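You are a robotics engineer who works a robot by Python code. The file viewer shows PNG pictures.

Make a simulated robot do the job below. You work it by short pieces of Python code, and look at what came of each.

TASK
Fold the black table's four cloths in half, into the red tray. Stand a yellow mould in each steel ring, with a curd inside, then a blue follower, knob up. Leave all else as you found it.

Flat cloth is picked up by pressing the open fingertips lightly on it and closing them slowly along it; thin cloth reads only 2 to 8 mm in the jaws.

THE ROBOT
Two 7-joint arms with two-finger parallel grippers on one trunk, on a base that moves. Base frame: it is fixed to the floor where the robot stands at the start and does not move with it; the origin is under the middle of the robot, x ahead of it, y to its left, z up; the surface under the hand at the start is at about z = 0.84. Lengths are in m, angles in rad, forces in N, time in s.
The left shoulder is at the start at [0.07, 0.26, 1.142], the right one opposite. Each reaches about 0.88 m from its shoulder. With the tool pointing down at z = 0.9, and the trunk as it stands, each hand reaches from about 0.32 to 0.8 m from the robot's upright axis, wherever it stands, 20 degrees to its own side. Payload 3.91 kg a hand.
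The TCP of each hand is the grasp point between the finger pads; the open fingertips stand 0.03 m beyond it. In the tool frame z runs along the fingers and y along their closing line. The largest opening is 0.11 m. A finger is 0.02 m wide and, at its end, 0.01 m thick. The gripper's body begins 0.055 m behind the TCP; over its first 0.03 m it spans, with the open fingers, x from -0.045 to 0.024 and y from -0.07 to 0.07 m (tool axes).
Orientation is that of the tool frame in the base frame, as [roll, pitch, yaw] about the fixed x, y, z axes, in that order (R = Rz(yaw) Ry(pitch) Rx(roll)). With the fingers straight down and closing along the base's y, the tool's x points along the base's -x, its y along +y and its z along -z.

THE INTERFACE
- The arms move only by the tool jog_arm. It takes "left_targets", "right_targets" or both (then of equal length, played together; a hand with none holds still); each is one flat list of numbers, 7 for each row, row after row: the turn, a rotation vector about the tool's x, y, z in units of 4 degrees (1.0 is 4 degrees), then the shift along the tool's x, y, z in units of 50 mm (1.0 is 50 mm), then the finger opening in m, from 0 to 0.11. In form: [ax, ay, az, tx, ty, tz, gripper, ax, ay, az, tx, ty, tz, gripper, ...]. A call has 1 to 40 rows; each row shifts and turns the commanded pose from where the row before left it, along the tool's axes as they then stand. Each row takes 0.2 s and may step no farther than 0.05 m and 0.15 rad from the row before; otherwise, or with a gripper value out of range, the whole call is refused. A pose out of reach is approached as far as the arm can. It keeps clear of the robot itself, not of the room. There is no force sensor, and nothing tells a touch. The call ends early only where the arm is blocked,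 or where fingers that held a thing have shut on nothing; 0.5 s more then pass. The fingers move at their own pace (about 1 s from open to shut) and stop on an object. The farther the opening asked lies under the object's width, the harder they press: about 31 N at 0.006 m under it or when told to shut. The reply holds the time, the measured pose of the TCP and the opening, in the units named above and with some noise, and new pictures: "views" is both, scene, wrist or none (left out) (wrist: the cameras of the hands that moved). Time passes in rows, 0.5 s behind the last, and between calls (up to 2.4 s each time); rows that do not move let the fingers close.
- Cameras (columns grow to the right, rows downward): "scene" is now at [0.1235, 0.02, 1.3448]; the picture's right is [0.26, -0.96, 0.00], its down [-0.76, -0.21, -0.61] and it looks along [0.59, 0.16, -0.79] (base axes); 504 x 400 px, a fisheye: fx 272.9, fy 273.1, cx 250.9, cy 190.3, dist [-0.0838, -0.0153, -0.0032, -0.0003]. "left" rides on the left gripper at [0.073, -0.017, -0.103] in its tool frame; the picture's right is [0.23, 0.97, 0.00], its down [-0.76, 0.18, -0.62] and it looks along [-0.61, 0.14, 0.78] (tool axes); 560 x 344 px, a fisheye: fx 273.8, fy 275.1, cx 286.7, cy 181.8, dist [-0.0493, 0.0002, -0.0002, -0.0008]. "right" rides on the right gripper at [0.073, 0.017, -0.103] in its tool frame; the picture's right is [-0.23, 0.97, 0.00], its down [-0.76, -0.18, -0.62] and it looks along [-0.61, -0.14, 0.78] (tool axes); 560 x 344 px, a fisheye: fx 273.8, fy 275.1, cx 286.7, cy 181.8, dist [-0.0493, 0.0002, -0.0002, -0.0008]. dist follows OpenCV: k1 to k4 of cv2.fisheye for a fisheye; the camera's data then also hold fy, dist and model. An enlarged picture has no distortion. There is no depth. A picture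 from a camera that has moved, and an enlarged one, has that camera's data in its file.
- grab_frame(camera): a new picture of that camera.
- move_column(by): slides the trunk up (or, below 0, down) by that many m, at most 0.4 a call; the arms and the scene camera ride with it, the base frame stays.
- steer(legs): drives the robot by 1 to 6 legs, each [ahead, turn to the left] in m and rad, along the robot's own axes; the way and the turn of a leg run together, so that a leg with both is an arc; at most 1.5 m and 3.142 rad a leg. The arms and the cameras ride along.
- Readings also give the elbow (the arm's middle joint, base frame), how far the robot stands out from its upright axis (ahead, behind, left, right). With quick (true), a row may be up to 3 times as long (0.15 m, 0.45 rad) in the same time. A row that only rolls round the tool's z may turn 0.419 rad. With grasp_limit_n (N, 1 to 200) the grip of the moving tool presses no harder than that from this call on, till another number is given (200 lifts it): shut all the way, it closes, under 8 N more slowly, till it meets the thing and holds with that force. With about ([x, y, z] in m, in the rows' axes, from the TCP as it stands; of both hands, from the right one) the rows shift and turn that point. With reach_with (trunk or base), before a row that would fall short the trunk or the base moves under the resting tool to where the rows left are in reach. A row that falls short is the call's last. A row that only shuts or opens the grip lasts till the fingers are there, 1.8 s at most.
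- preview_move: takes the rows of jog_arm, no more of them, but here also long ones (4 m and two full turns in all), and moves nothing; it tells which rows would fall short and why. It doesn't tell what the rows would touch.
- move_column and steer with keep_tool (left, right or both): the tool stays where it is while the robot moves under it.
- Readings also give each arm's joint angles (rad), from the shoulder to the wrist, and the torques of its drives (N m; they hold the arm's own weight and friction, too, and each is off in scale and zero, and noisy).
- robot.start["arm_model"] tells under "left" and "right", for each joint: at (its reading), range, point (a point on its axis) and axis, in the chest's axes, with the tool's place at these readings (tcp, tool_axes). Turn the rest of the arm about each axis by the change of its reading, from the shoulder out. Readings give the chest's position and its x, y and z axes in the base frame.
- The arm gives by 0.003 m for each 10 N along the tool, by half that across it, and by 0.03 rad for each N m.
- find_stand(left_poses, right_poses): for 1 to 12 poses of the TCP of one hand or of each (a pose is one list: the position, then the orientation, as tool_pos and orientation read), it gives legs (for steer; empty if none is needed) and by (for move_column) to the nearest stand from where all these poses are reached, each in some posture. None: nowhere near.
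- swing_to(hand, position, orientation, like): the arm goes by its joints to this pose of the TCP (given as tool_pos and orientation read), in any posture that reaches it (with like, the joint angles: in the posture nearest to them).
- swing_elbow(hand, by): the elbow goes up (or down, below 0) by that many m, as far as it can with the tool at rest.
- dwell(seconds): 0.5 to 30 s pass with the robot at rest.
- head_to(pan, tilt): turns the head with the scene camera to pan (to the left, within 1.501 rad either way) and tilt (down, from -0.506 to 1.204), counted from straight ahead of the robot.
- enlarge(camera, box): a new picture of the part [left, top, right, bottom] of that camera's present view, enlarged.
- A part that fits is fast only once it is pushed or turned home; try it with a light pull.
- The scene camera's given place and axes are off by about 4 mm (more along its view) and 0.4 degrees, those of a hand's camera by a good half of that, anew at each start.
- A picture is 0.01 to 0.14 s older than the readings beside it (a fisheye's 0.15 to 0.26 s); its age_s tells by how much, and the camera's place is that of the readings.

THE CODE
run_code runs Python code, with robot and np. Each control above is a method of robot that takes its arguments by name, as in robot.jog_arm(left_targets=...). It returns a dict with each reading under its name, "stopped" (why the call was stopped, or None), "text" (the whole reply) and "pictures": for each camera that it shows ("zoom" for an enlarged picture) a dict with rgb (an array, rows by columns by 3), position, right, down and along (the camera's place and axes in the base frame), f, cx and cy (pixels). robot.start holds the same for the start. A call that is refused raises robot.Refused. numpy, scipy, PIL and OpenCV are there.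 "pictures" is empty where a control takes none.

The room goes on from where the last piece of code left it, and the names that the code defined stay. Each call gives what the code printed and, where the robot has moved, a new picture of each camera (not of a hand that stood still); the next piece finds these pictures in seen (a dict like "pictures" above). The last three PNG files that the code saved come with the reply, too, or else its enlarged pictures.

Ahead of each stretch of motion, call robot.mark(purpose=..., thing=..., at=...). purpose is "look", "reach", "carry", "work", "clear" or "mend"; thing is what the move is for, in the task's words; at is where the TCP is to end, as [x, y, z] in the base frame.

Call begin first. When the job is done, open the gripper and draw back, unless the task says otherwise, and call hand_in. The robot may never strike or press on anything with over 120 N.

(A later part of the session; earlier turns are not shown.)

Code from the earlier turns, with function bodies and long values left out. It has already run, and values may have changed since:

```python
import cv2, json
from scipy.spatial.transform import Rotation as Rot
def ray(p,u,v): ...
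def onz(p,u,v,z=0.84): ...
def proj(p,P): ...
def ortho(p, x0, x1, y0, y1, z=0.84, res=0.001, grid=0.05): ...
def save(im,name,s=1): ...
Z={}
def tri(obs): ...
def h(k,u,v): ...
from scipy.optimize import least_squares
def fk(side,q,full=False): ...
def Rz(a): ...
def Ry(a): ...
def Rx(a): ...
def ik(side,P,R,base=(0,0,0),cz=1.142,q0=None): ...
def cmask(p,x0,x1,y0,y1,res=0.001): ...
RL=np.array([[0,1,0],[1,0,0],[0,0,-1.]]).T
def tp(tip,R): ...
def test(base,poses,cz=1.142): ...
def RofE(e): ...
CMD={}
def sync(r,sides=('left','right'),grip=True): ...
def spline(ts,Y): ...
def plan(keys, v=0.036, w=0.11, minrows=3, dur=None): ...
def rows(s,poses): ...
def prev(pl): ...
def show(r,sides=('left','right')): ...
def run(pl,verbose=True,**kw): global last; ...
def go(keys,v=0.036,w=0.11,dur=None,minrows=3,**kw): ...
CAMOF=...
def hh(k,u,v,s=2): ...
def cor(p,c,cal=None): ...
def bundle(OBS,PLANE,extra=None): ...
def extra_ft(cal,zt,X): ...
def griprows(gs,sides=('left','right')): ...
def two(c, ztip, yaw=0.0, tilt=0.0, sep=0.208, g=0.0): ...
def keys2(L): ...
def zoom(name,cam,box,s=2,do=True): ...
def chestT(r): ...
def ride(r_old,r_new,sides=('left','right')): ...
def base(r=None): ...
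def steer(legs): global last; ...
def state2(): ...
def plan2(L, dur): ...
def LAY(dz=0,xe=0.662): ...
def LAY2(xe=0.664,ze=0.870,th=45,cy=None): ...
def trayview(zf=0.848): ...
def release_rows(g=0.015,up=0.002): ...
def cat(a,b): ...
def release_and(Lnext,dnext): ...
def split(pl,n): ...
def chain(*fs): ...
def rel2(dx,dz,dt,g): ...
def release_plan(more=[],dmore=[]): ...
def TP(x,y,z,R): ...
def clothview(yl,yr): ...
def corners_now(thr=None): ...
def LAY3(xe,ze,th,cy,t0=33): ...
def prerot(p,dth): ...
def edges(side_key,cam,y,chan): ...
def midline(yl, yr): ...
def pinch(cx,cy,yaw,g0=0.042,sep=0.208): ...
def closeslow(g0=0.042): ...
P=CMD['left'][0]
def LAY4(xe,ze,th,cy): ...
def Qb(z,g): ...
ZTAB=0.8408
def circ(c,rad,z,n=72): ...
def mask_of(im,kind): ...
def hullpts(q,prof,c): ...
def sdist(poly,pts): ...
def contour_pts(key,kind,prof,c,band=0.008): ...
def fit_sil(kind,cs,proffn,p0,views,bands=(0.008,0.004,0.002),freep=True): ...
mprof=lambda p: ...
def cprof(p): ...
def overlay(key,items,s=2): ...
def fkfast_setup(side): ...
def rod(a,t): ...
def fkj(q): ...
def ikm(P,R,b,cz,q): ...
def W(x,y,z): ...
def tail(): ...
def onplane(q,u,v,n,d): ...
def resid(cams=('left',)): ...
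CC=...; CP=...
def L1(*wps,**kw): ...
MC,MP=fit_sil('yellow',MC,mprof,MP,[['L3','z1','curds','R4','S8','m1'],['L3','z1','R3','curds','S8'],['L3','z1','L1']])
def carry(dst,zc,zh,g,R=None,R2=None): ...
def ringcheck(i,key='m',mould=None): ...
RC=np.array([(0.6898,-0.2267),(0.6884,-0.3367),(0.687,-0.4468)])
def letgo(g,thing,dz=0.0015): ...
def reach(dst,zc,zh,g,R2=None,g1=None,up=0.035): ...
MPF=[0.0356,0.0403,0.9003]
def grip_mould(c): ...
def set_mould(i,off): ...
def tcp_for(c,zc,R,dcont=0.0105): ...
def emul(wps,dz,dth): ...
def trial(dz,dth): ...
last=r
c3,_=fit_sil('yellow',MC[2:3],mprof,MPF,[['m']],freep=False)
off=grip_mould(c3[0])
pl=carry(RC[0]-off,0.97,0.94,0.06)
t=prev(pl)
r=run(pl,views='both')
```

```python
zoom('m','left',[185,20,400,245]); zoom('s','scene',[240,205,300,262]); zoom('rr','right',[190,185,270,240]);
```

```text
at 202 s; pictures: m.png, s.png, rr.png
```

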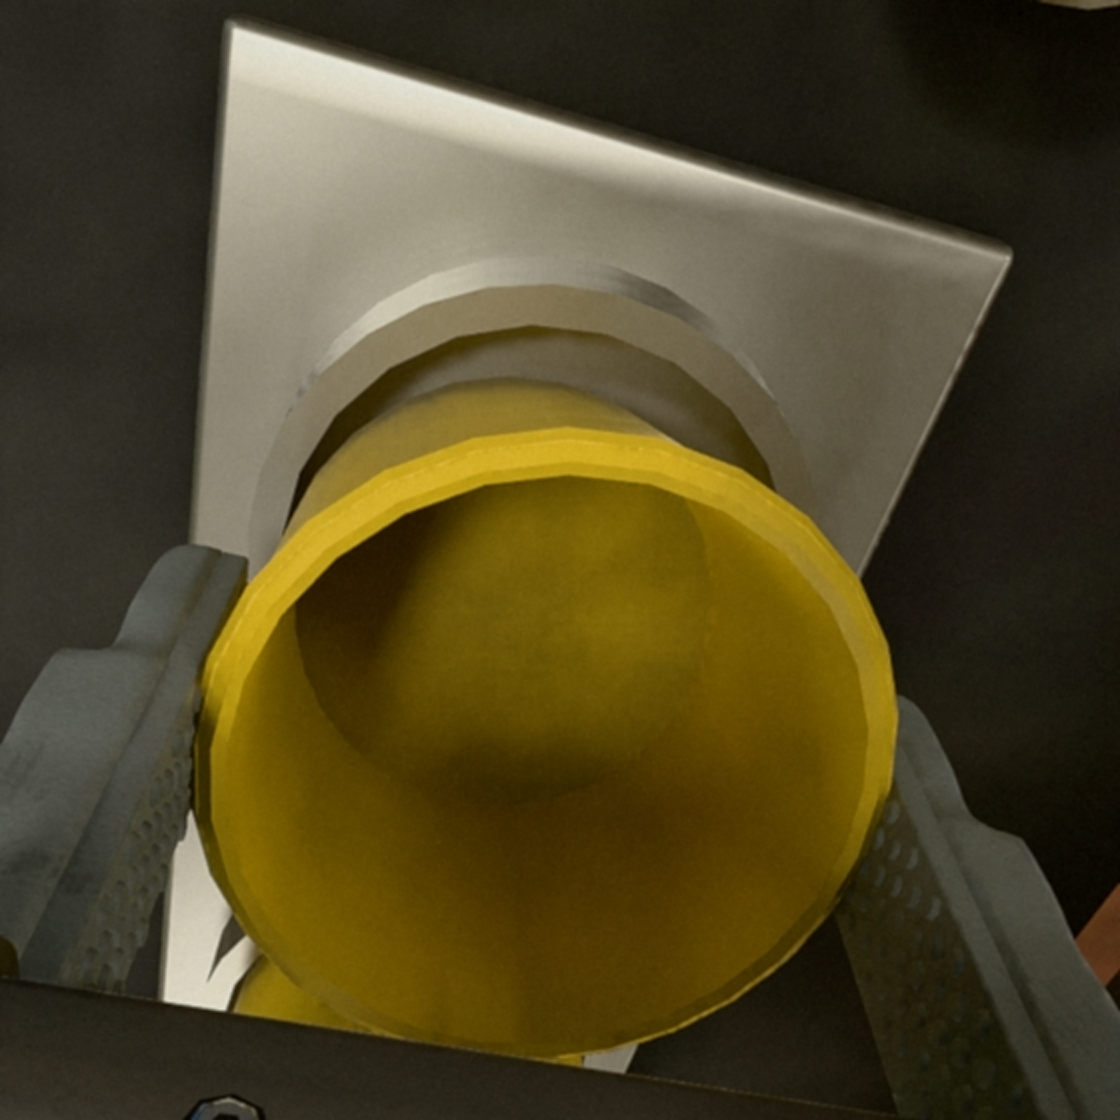

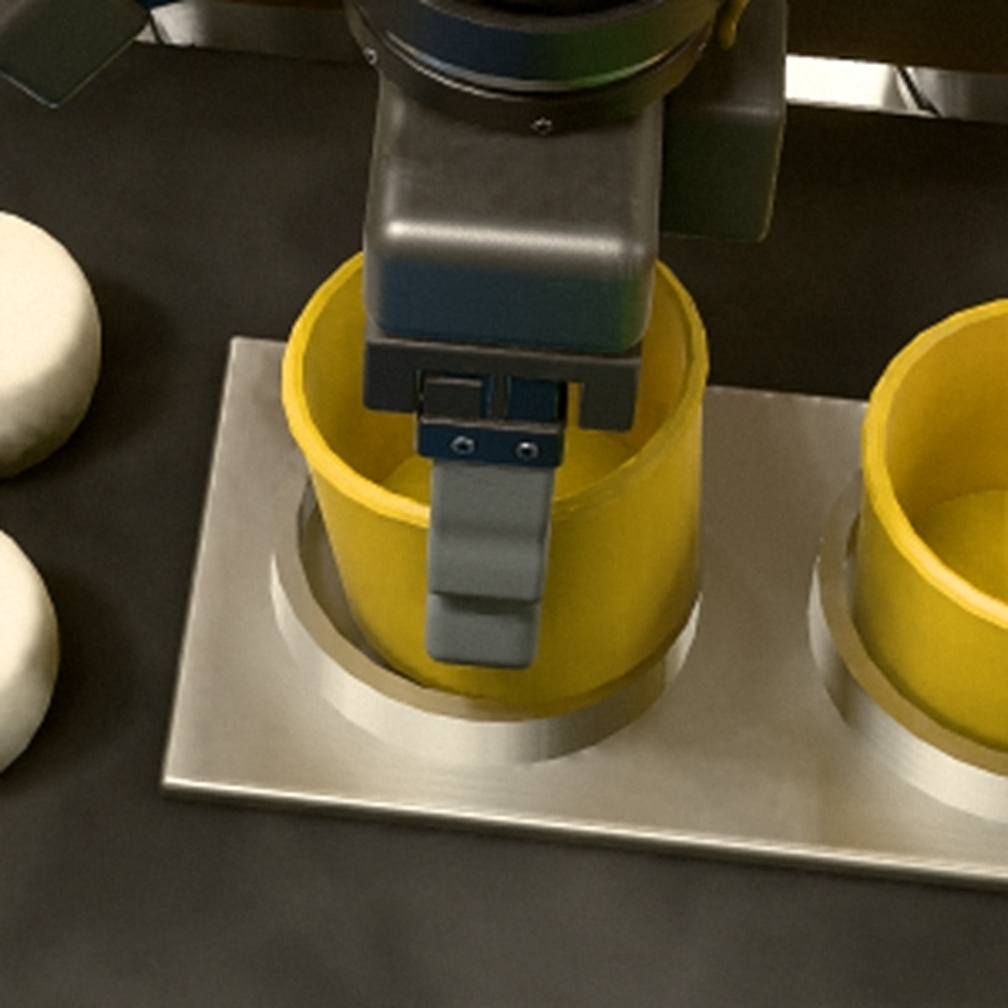

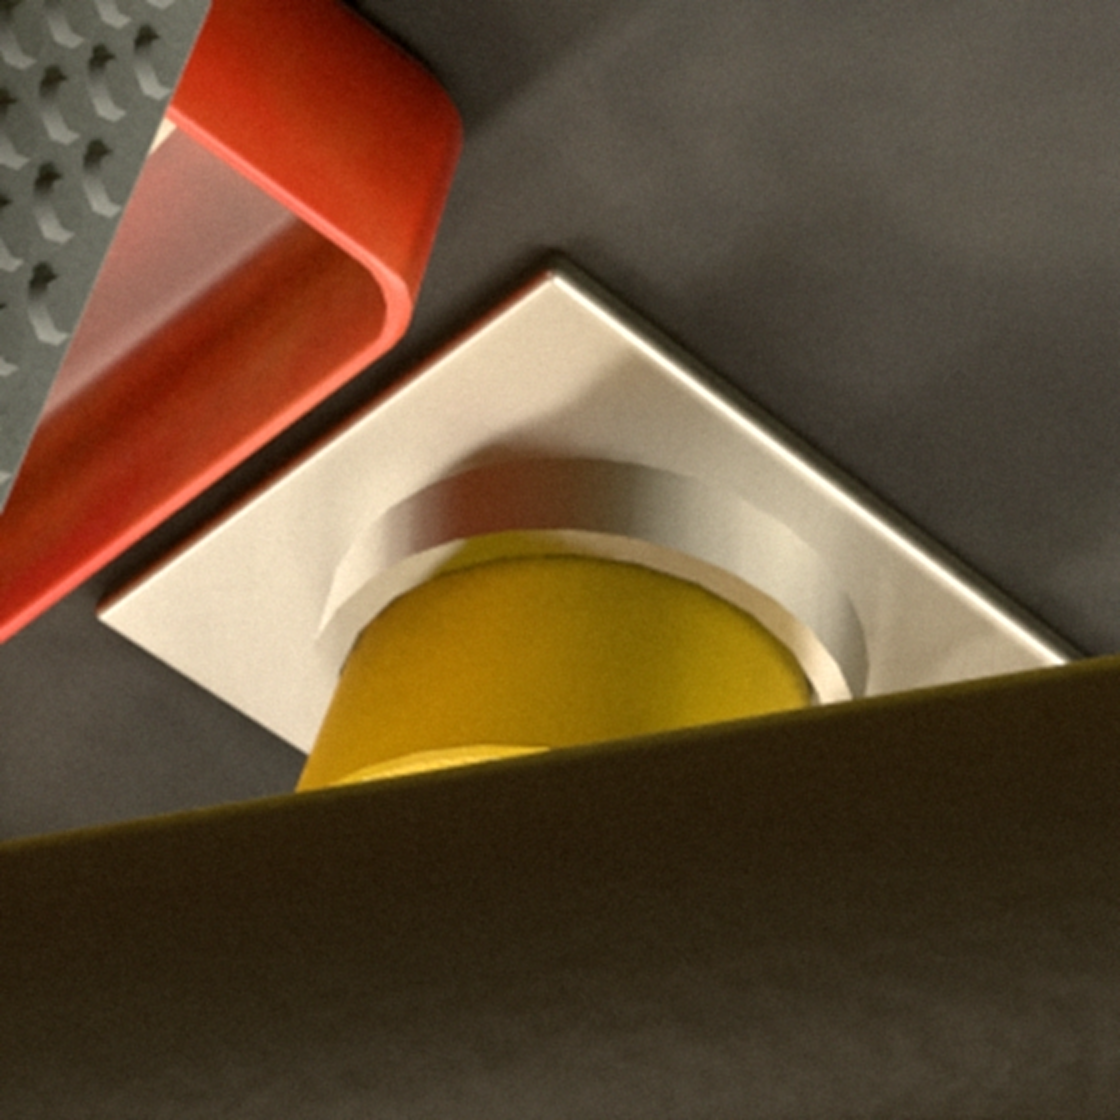

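```python
zoom('m1','left',[170,30,420,250]); zoom('s1','scene',[235,200,375,275])
save(robot.grab_frame(camera='scene')['pictures']['scene']['rgb'],'sc.png',2)
```

```text
at 202 s; pictures: m1.png, s1.png, sc.png
```

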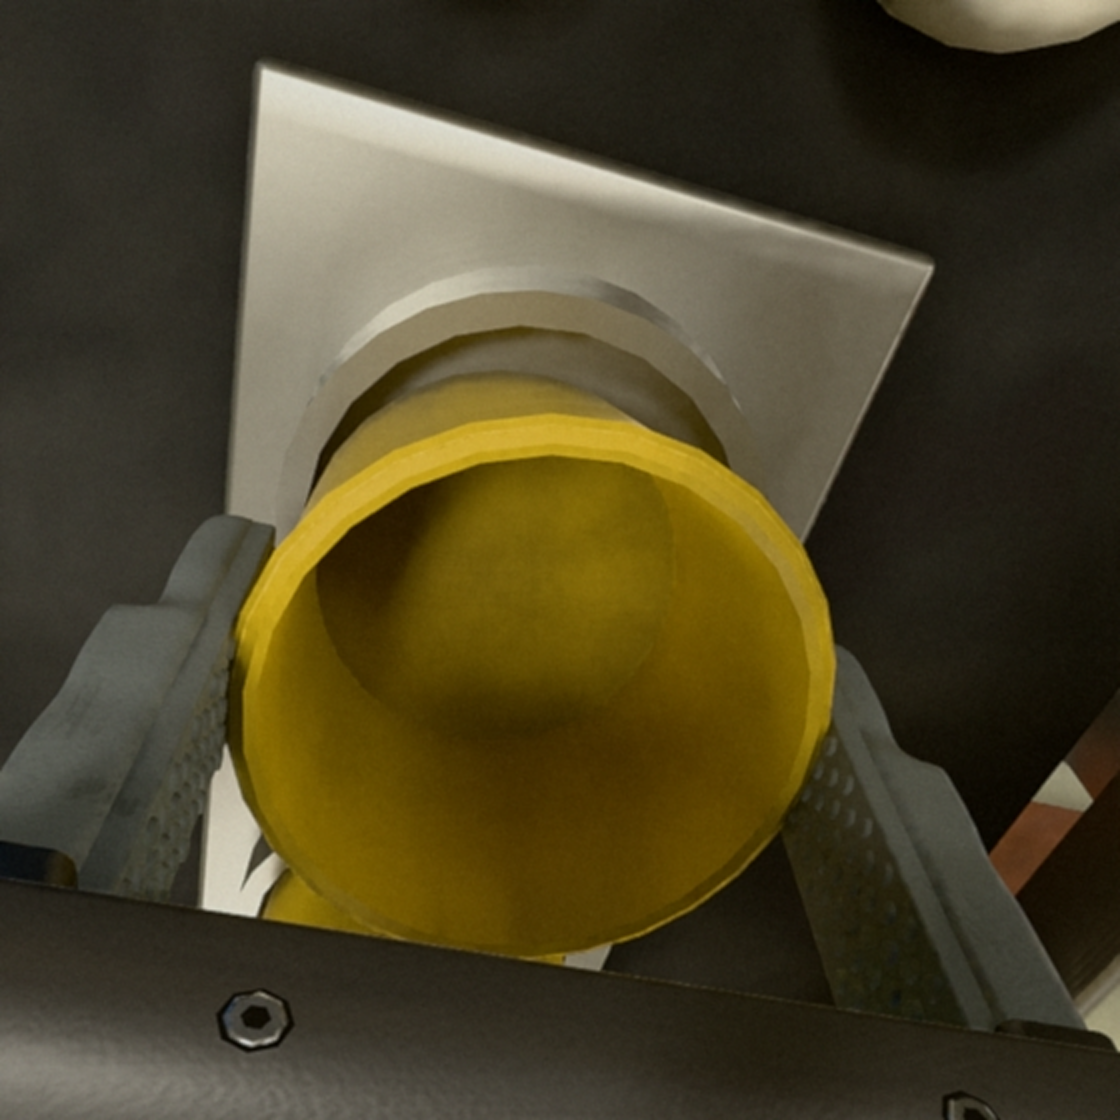

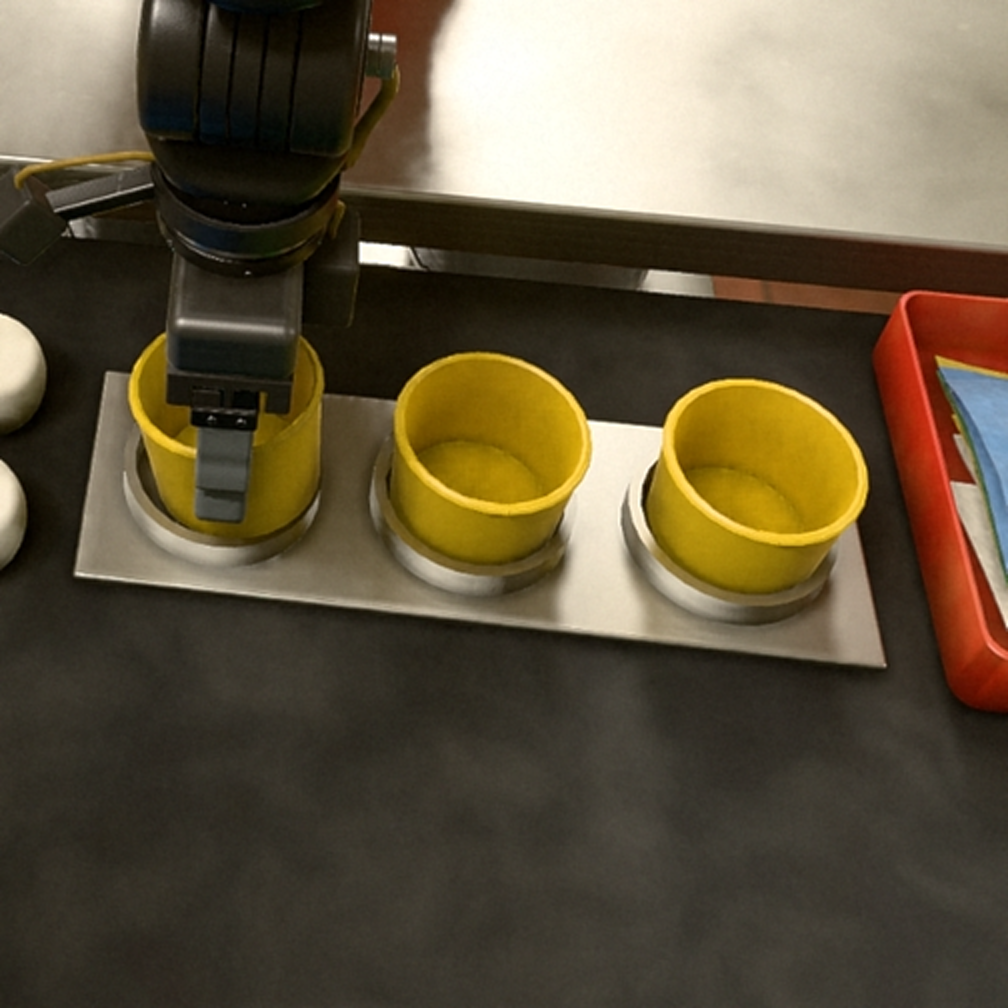

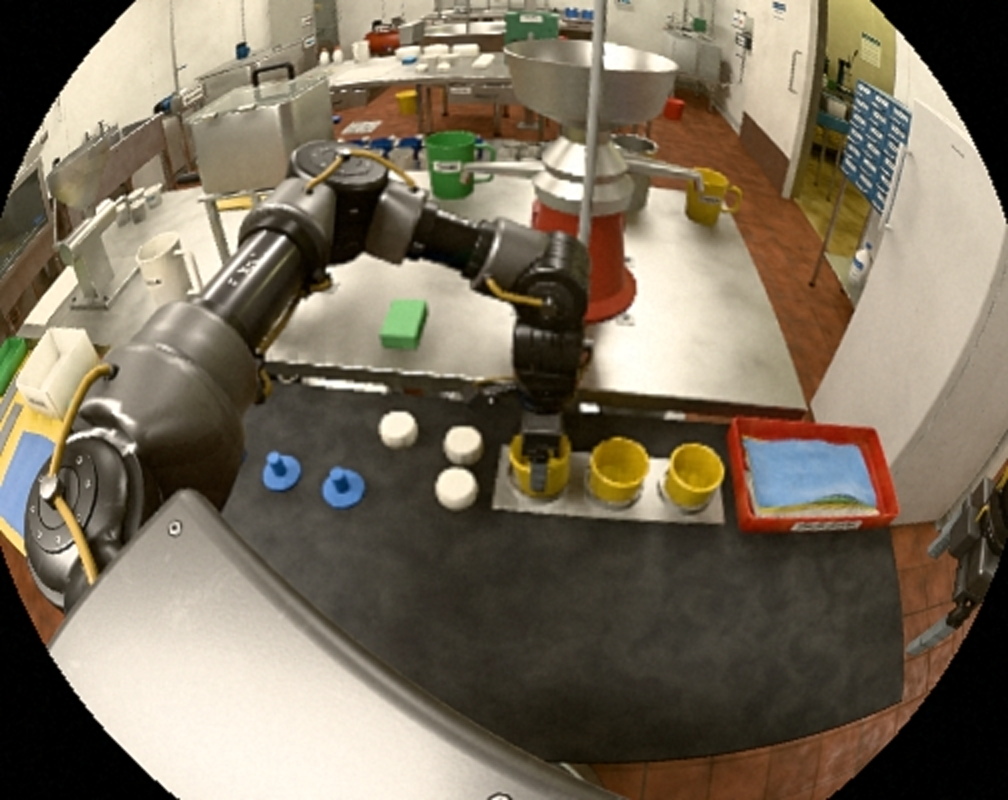

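```python
ql=cor(Z['m1'],'left'); qs=cor(Z['s1'],'scene')
def px(l): return (np.array(l,float)+.5)/2-.5
rimL=px([(560,414),(460,424),(380,455),(310,512),(262,580),(236,630),(229,710),(240,785),(290,870),(370,930),(460,952),(540,957),(620,943),(700,900),(770,845),(815,770),(835,680),(828,605),(800,535),(760,490),(690,443),(635,422)])
botL=px([(490,372),(440,380),(385,402),(540,375),(590,396)])
flL=px([(318,570),(330,640),(365,695),(430,728),(510,738),(590,715),(650,665),(675,590),(668,510)])
rimS=px([(128,390),(135,365),(162,335),(303,340),(324,375)])
botS=px([(165,505),(190,530),(230,540),(270,533),(300,515)])
th=np.linspace(0,2*np.pi,720)
def circ3(c,R,r,h): return np.array(c)+(np.stack([r*np.cos(th),r*np.sin(th),np.full_like(th,h)],1))@R.T
def dmin(q,P,pts):
    uv=proj(q,P); return np.array([np.min(np.linalg.norm(uv-p,axis=1)) for p in pts])*np.linalg.norm(P.mean(0)-q['position'])/q['f']
def f(x):
    c=x[:3]; R=Rot.from_rotvec([x[3],x[4],0]).as_matrix()
    return np.r_[dmin(ql,circ3(c,R,0.0400,0.060),rimL),dmin(ql,circ3(c,R,0.0356,0.0),botL),0.5*dmin(ql,circ3(c,R,x[5],0.003),flL),dmin(qs,circ3(c,R,0.04,0.06),rimS),dmin(qs,circ3(c,R,0.0356,0.0),botS)]
s=least_squares(f,[0.69,-0.235,0.86,-0.1,0,0.033],x_scale=[.001,.001,.001,.02,.02,.001],diff_step=None,loss='soft_l1',f_scale=0.001)
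print(s.x.round(4),np.sqrt(np.mean(s.fun**2))); print((s.fun*1000).round(1))
MP=s.x.copy(); R=Rot.from_rotvec([MP[3],MP[4],0]).as_matrix(); print('rim centre',MP[:3]+R@[0,0,0.06])
ringinL=px([(525,327),(465,334),(405,362),(355,403),(322,460),(590,338),(645,362),(700,410),(728,460)])
ringoutL=px([(525,290),(450,298),(385,327),(330,380),(600,300),(665,332),(720,385)])
def g(x): return np.r_[dmin(ql,circ3([x[0],x[1],0.861],np.eye(3),0.0388,0),ringinL),dmin(ql,circ3([x[0],x[1],0.861],np.eye(3),x[2],0),ringoutL)]
s=least_squares(g,[0.691,-0.226,0.044],x_scale=0.001); print('ring',s.x.round(4),(s.fun*1000).round(1))
for key,q in (('m1',ql),('s1',qs)):
    im=cv2.resize(Z[key]['rgb'],None,fx=2,fy=2,interpolation=cv2.INTER_CUBIC)
    for P,col in ((circ3(MP[:3],R,0.04,0.06),(255,0,255)),(circ3(MP[:3],R,0.0356,0),(0,255,255)),(circ3([*s.x[:2],0.861],np.eye(3),0.0388,0),(255,0,0)),(circ3([*s.x[:2],0.861],np.eye(3),s.x[2],0),(255,0,0))):
        for a in ((proj(q,P)+.5)*2-.5)[::8]: cv2.circle(im,(int(round(a[0])),int(round(a[1]))),1,col,-1)
    save(im,key+'o.png',1)
```

```text
[ 0.6872 -0.233   0.8577 -0.1725  0.0769  0.0334] 0.000692736969171785
[0.2 0.2 0.4 0.1 0.2 0.5 0.1 0.3 0.5 0.6 0.2 0.2 0.6 0.2 1.  0.8 0.6 0.6
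 0.9 0.5 0.2 0.2 0.1 0.  0.6 0.4 0.2 0.7 0.4 0.  0.4 0.1 0.4 0.9 0.4 0.2
 0.2 0.4 0.5 0.4 3.1 0.1 0.9 1.  1.  1.3]
rim centre [ 0.69179709 -0.22270965  0.91658467]
ring [ 0.691  -0.2262  0.0441] [0.2 0.2 0.3 0.2 0.6 0.2 0.2 0.2 0.2 0.2 0.5 0.5 0.4 0.3 0.2 0.7]
at 202 s; pictures: m1o.png, s1o.png
```

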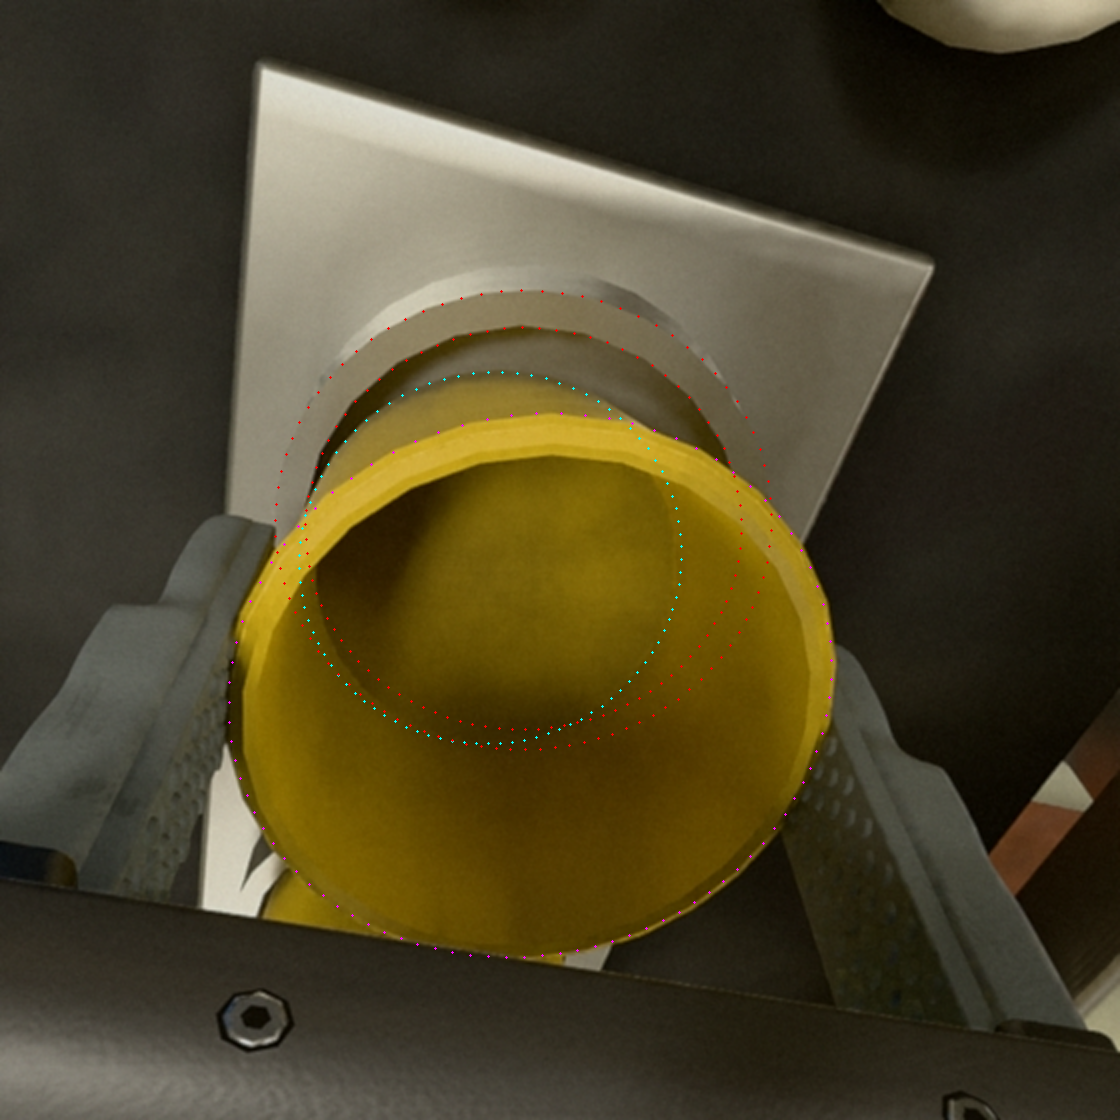

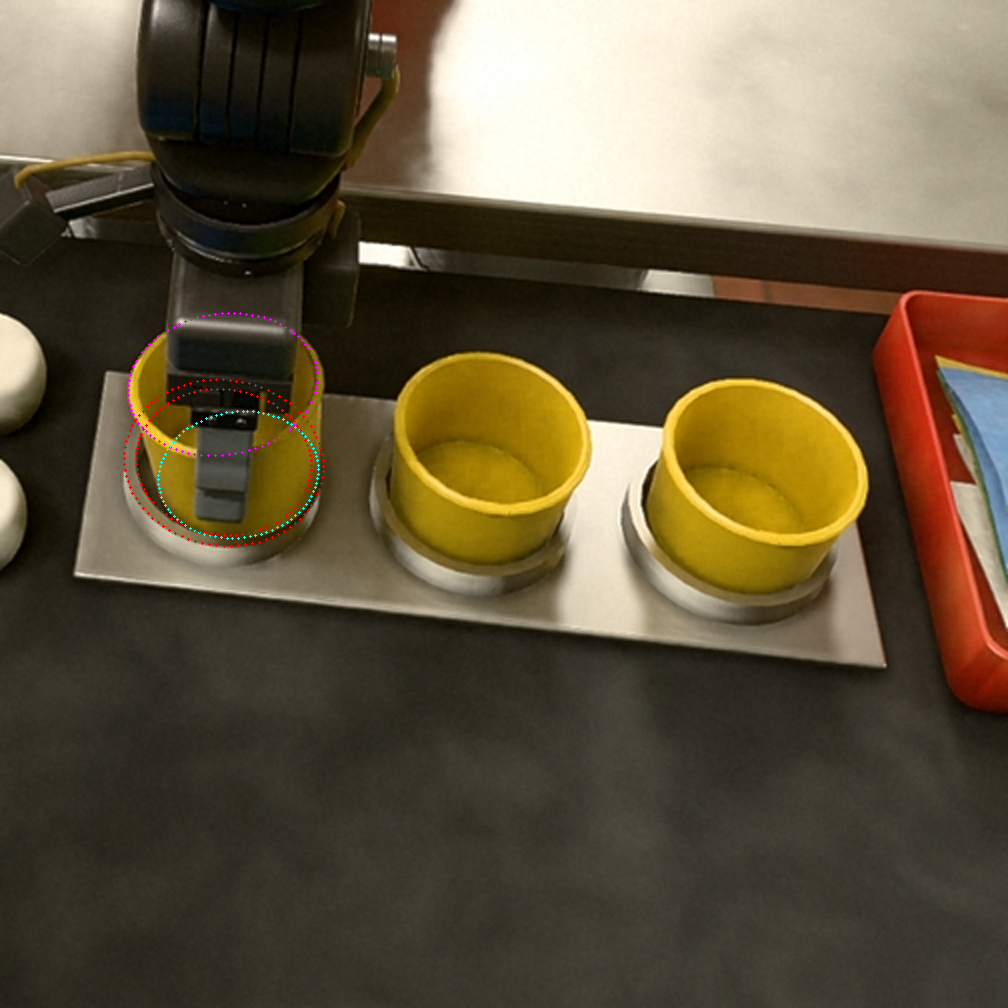

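```python
RC[0]=np.array([0.691,-0.2262])
RM=Rx(0.17)@RL
pl=L1(([0.6915,-0.2262,0.9225],RL,0.06),([0.6918,-0.2295,0.9235],RM,0.06),dur=[1.5,3])
print(prev(pl))
robot.mark(purpose='mend',thing='yellow mould',at=[0.692,-0.2295,0.9235])
r=run(pl)
zoom('m1','left',[170,30,420,250]); zoom('s1','scene',[235,200,375,275])
```

```text
every row is in reach
left t 203.5 P [ 0.691  -0.2295  0.9241] err mm [-0.8  0.   0.6] rot err [-0.002  0.004  0.001] g 0.0795 q [1.63, 0.421, -2.089, 1.627, -1.243, 0.049, 1.679] tq [19.72, 2.11, 6.67, -3.85, -0.3, 0.11, 0.08]
at 204 s; pictures: scene, left, m1.png, s1.png
```

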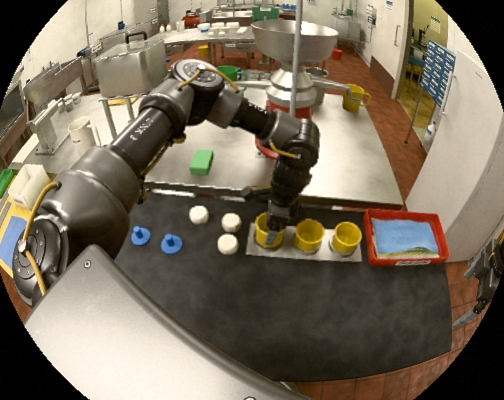

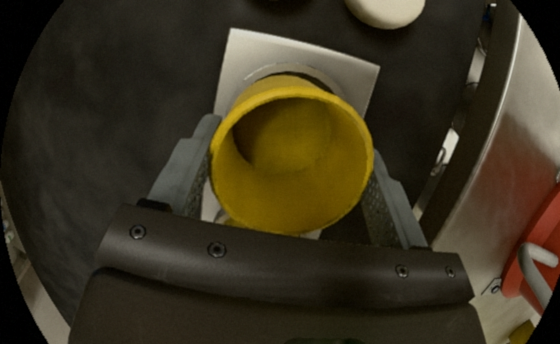

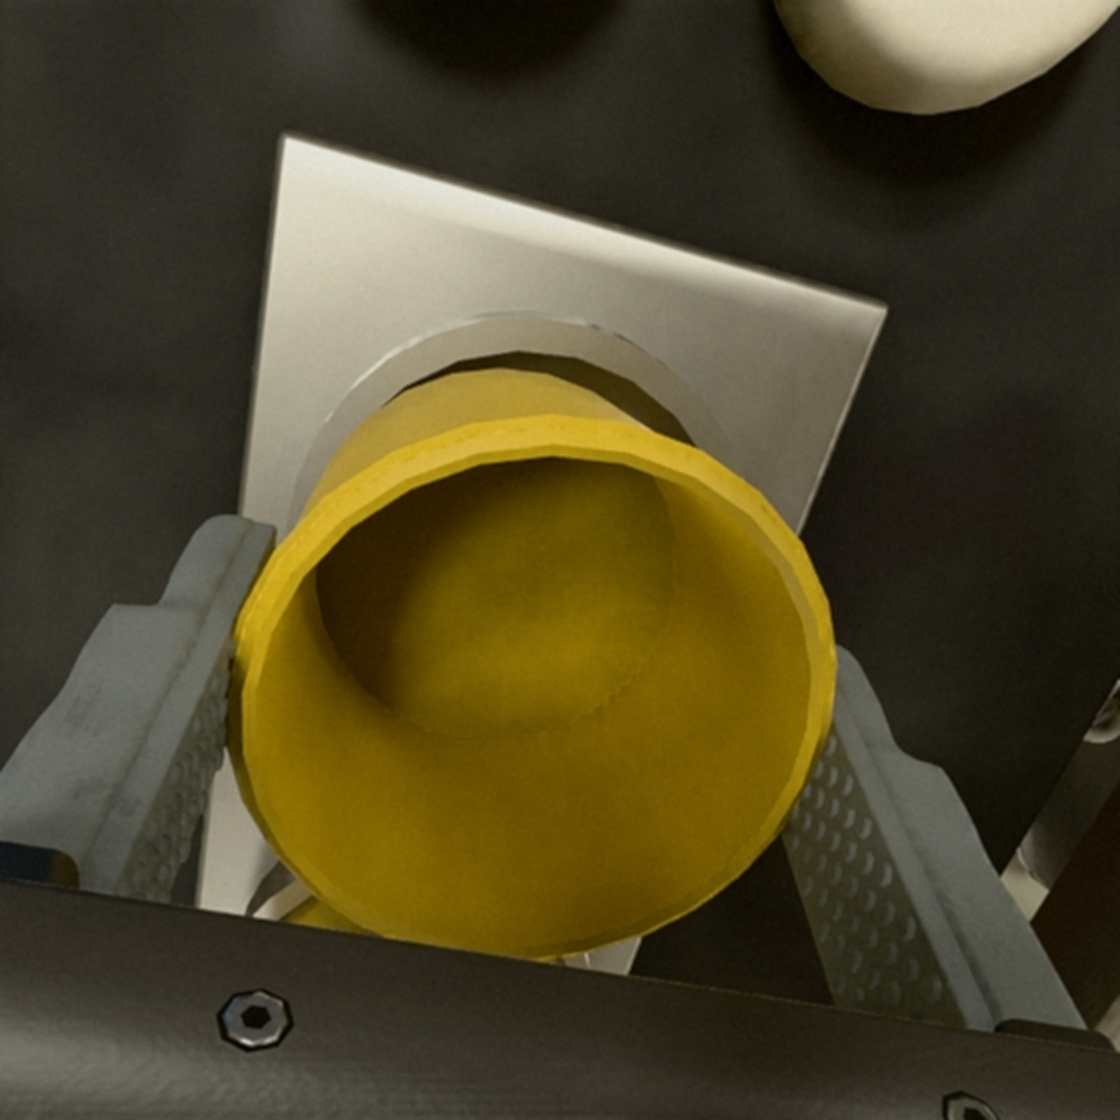

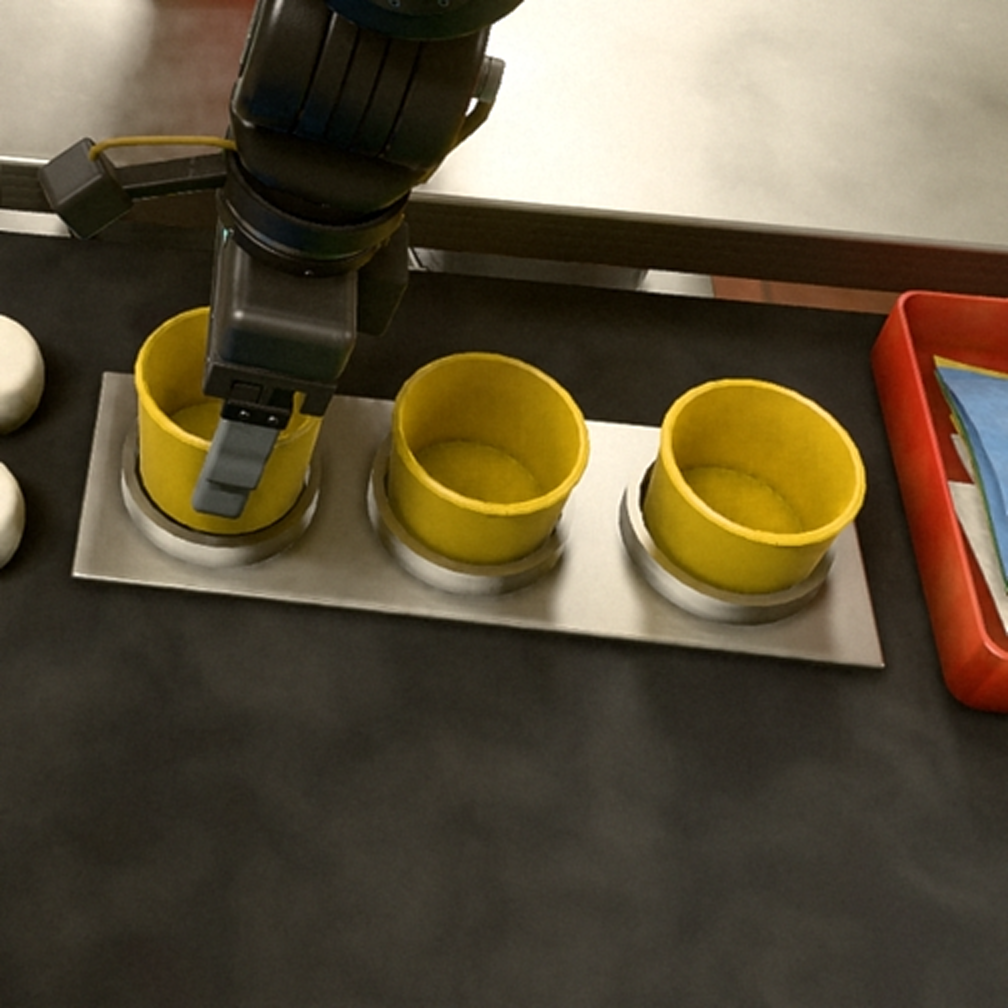

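```python
Ph=np.array([0.6915,-0.2257,0.9184]); Rh=Rot.from_euler('xyz',[3.136,0.004,1.571]).as_matrix()
Rm_=Rot.from_rotvec([MP[3],MP[4],0]).as_matrix()
cb=Rh.T@(MP[:3]-Ph); ax=Rh.T@Rm_[:,2]
Pn=np.array(last['left_tool_pos']); Rn=Rot.from_euler('xyz',last['left_orientation']).as_matrix()
print('bottom now',Pn+Rn@cb,'axis',Rn@ax)
ql=cor(Z['m1'],'left')
ringinL=px([(520,352),(470,358),(440,370),(405,388),(575,357),(630,380),(665,408),(693,441)])
ringoutL=px([(520,318),(450,330),(385,360),(340,403),(585,328),(650,358),(705,408)])
s=least_squares(g,[0.691,-0.226,0.044],x_scale=0.001); print('ring',s.x.round(4),(s.fun*1000).round(1))
a=RM@ax; v=np.cross(a,[0,0,1]); RM2=Rot.from_rotvec(v).as_matrix()@RM
print(v, RM2@ax, 'TCP for seat', np.array([*RC[0],0.8465])-RM2@cb)
```

```text
bottom now [ 0.68614954 -0.22630125  0.86304045] axis [8.55153110e-02 9.76990735e-04 9.96336377e-01]
ring [ 0.6911 -0.2254  0.0438] [0.1 0.  0.3 0.2 0.3 0.3 0.1 0.1 0.2 0.1 0.3 0.  0.1 0.2 0.2]
[-0.001084   -0.08198644  0.        ] [ 9.21441948e-05 -1.21830816e-06  9.99999996e-01] TCP for seat [ 0.69061459 -0.22945839  0.90774754]
at 204 s; pictures: none, as the robot has not moved
```

```python
RC[0]=np.array([0.691,-0.2258])
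t=np.array([*RC[0],0.8465])-RM2@cb+[0.0005,0,0]
pl=L1(([t[0],t[1],0.9238],RM2,0.06),([t[0],t[1],0.921],RM2,0.06),([t[0],t[1],0.9068],RM2,0.06),dur=[2,1,3])
print(prev(pl))
robot.mark(purpose='carry',thing='yellow mould',at=[float(t[0]),float(t[1]),0.907])
r=run(pl)
zoom('m1','left',[170,30,420,250]); zoom('s1','scene',[235,200,375,275])
```

```text
every row is in reach
left t 205.1 P [ 0.69   -0.229   0.9071] err mm [-1.1  0.1  0.3] rot err [-0.    -0.002 -0.   ] g 0.0795 q [1.599, 0.41, -2.101, 1.665, -1.23, -0.077, 1.745] tq [20.22, 2.29, 5.36, -3.7, -0.15, -0.09, 0.11]
at 205 s; pictures: scene, left, m1.png, s1.png
```

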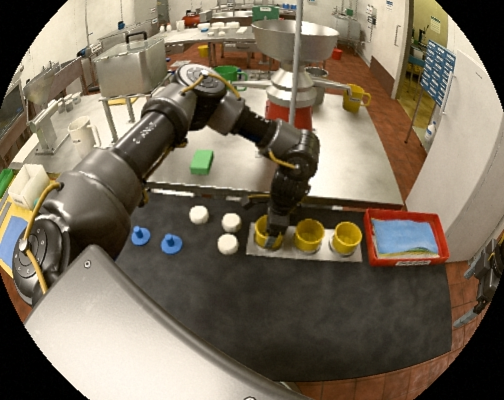

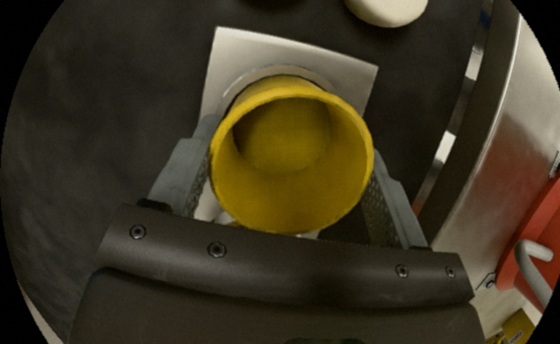

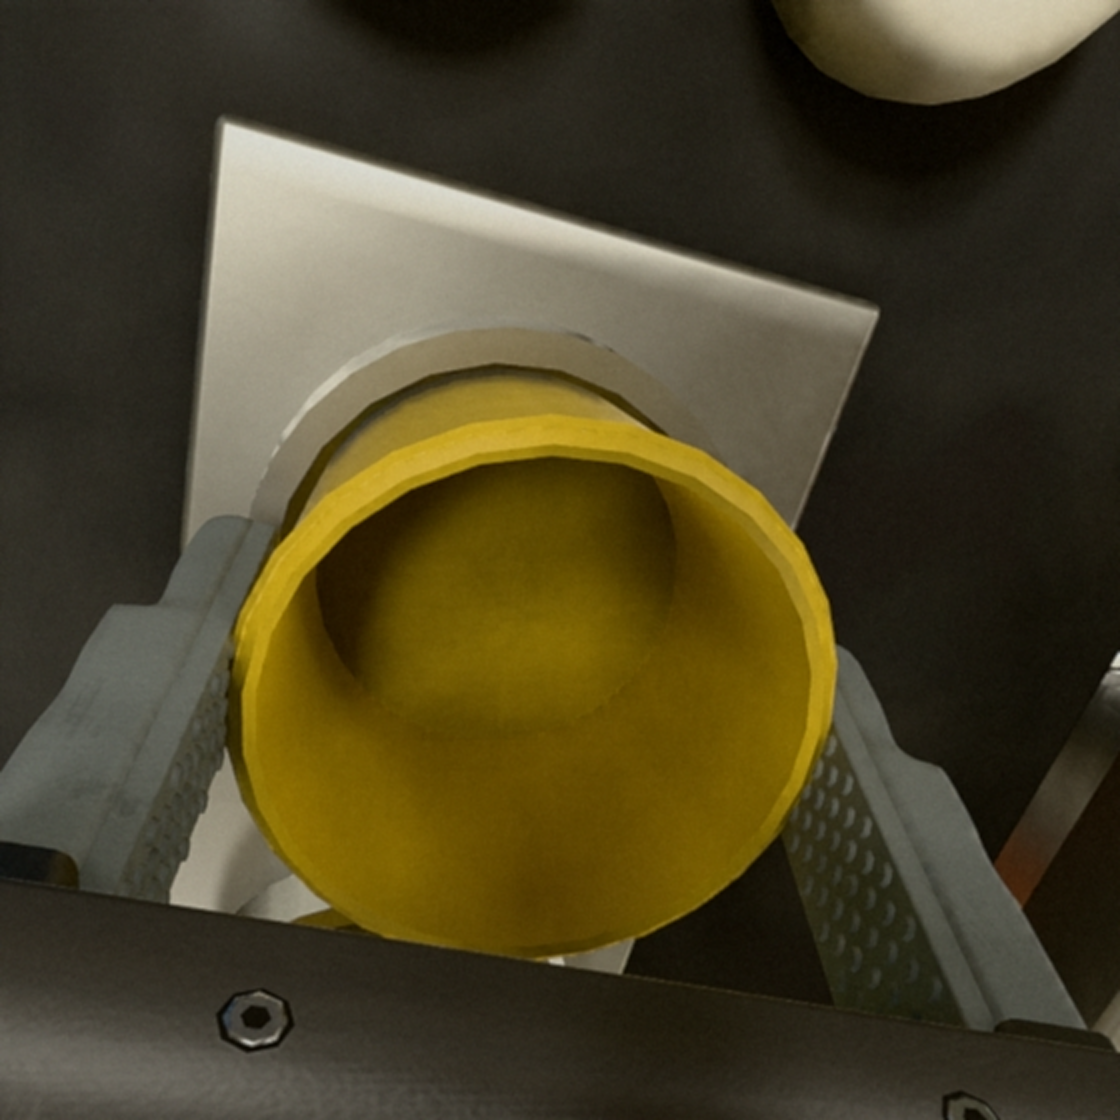

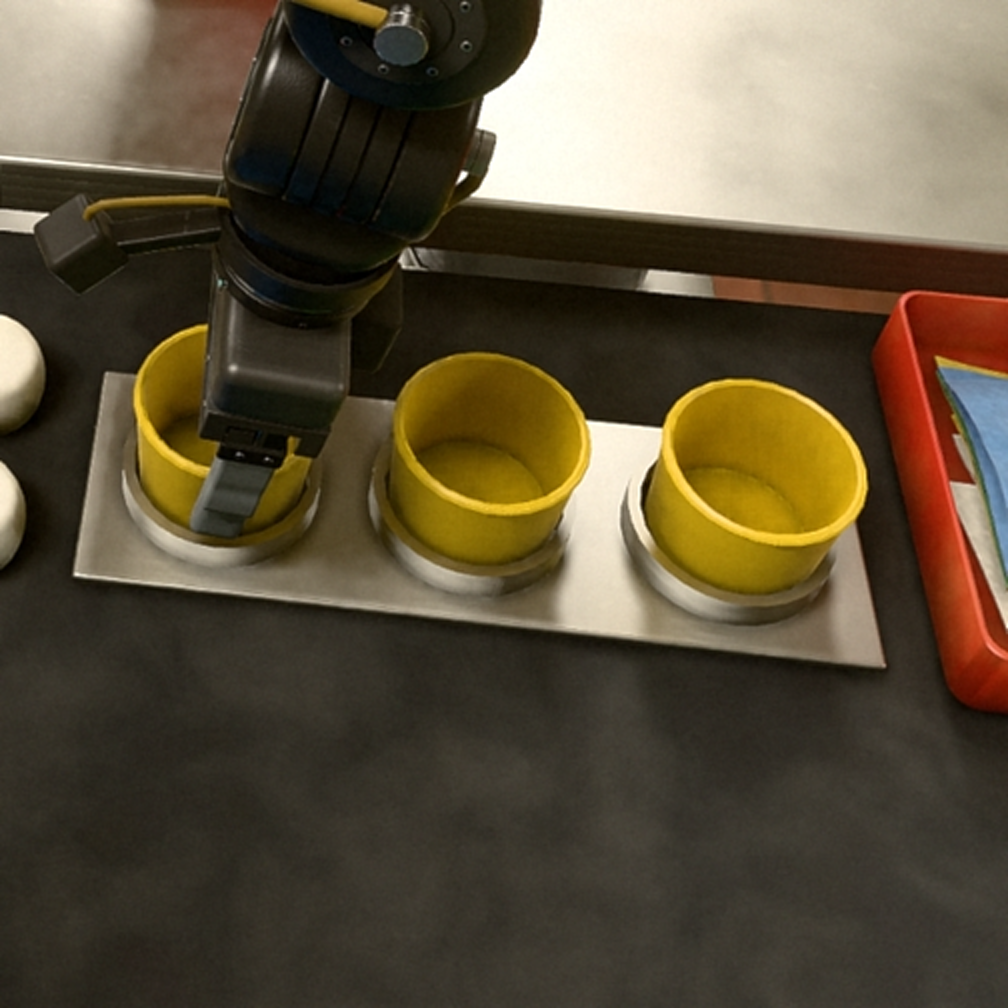

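```python
print(CC,CP)
RY=Rz(0.65)@RL
letgo(0.098,'yellow mould')
P=CMD['left'][0]
c=np.array(CC[2])
pl=L1(([P[0]-0.001,P[1]-0.001,0.946],RM2,0.098),([0.682,-0.195,0.962],Rot.from_rotvec(Rot.from_matrix(RY@RM2.T).as_rotvec()*0.3).as_matrix()@RM2,0.092),([0.660,-0.135,0.955],Rot.from_rotvec(Rot.from_matrix(RY@RM2.T).as_rotvec()*0.85).as_matrix()@RM2,0.078),([*c,0.922],RY,0.076),v=0.042,dur=[2.5,2,3,3])
t=prev(pl); print(t)
assert 'every row' in t
robot.mark(purpose='reach',thing='curd',at=[float(c[0]),float(c[1]),0.886])
r=run(pl)
zoom('c','left',[170,30,420,250]); zoom('s1','scene',[200,195,340,275])
```

```text
[[ 0.74688007 -0.00721845]
 [ 0.73002529 -0.11182366]
 [ 0.65393254 -0.11405263]] [0.02851698 0.87815287 0.01597668]
every row is in reach
left t 208.5 P [ 0.6536 -0.1135  0.9223] err mm [-0.3  0.6  0.3] rot err [ 0.003 -0.    -0.003] g 0.0767 q [1.597, 0.867, -2.032, 2.04, -1.168, -0.178, 2.267] tq [14.1, 1.84, 5.71, -2.3, 0.12, 0.11, 0.08]
at 208 s; pictures: scene, left, c.png, s1.png
```

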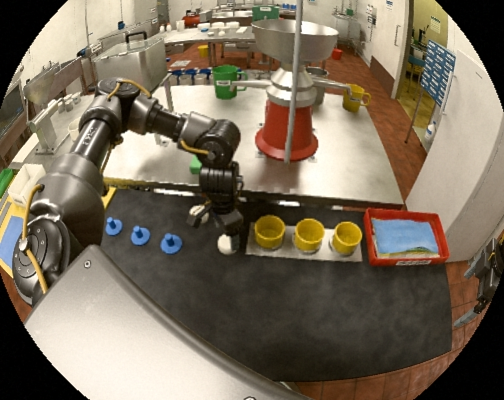

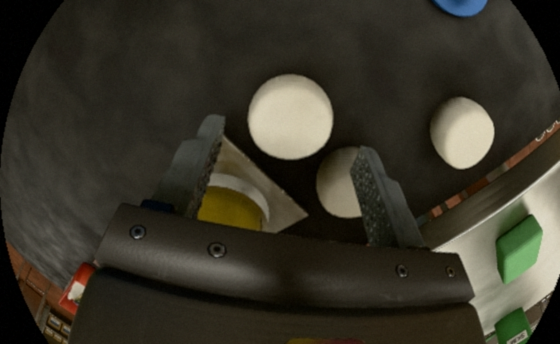

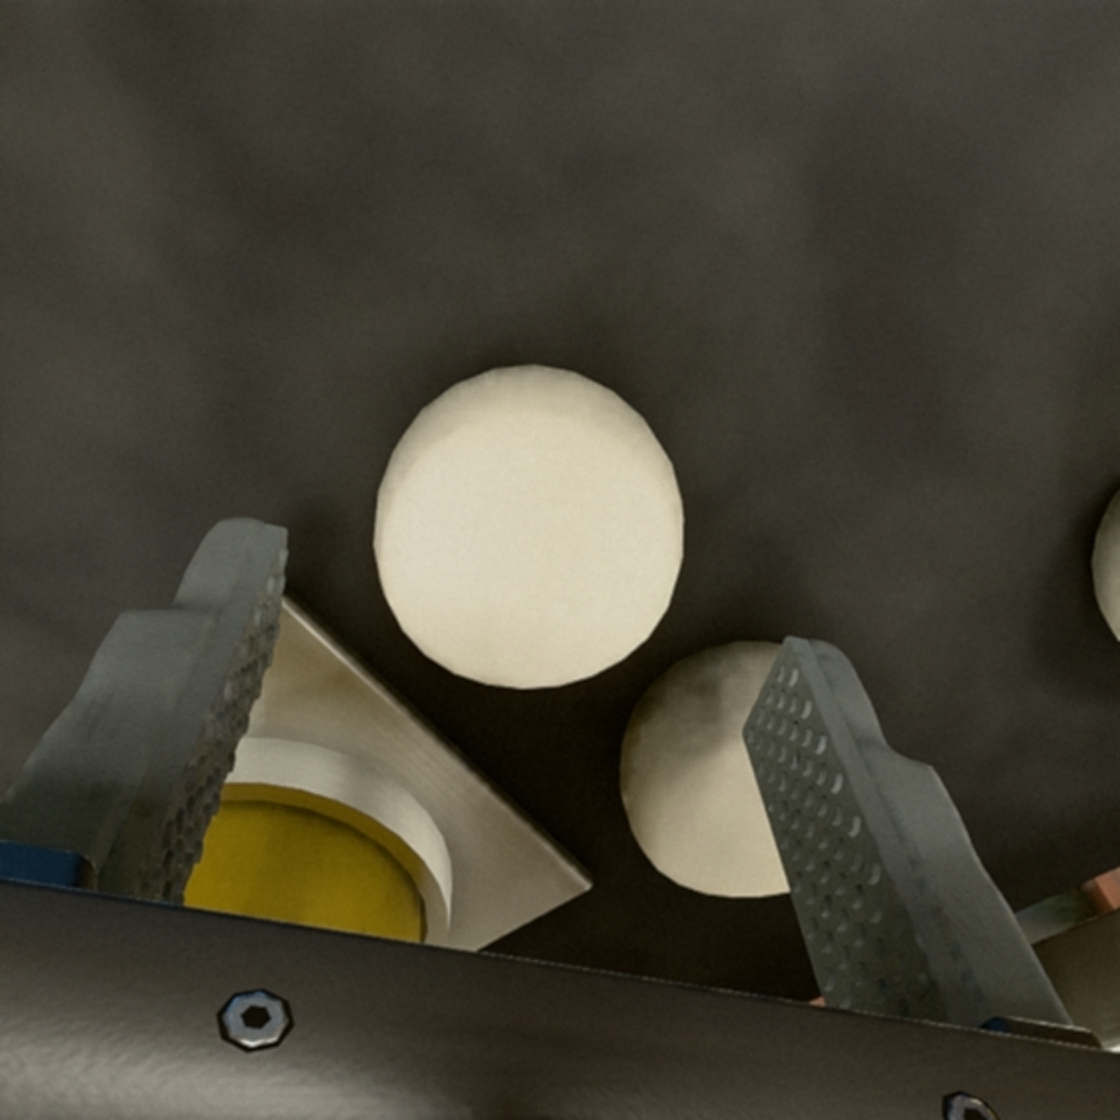

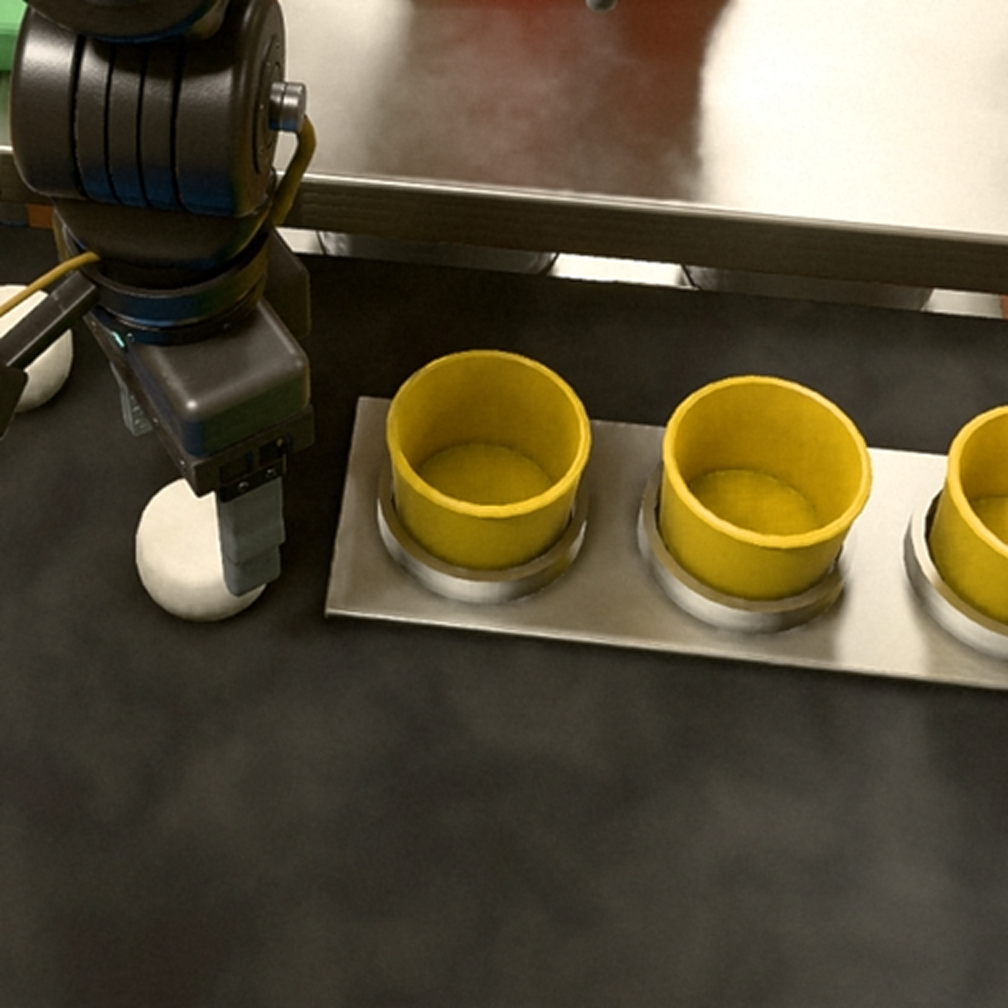

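```python
print(list(Z.keys())[-25:])
c2,_=fit_sil('white',[CC[2]],cprof,CP,[['c']],freep=False)
c3,p3=fit_sil('white',[CC[2]],cprof,CP,[['c','s1']],freep=True)
save(overlay('c',[(c2[0],r_,z_) for r_,z_ in cprof(CP)[::2]]),'a.png',1)
zoom('s2','scene',[235,200,375,275],do=False)
save(overlay('s2',[(c_,r_,z_) for c_ in RC for r_,z_ in ((0.040,0.9062),(0.036,0.9062),(0.0388,0.861))]),'b.png',1)
```

```text
['R4', 'S3', 'S4', 'L4', 'R5', 'S5', 'a', 'b', 'c', 'b2', 'c2', 'L5', 'L5f', 'L6f', 'R6f', 'L7', 'S7', 'L8', 'S8', 'R8', 'm', 'm1', 's', 'rr', 's1']
white centres [[0.6525, -0.1127]] par [0.0285 0.8782 0.016 ] rms 0.0003
white centres [[0.653, -0.1131]] par [0.0281 0.8746 0.0116] rms 0.0004
at 208 s; pictures: a.png, b.png
```

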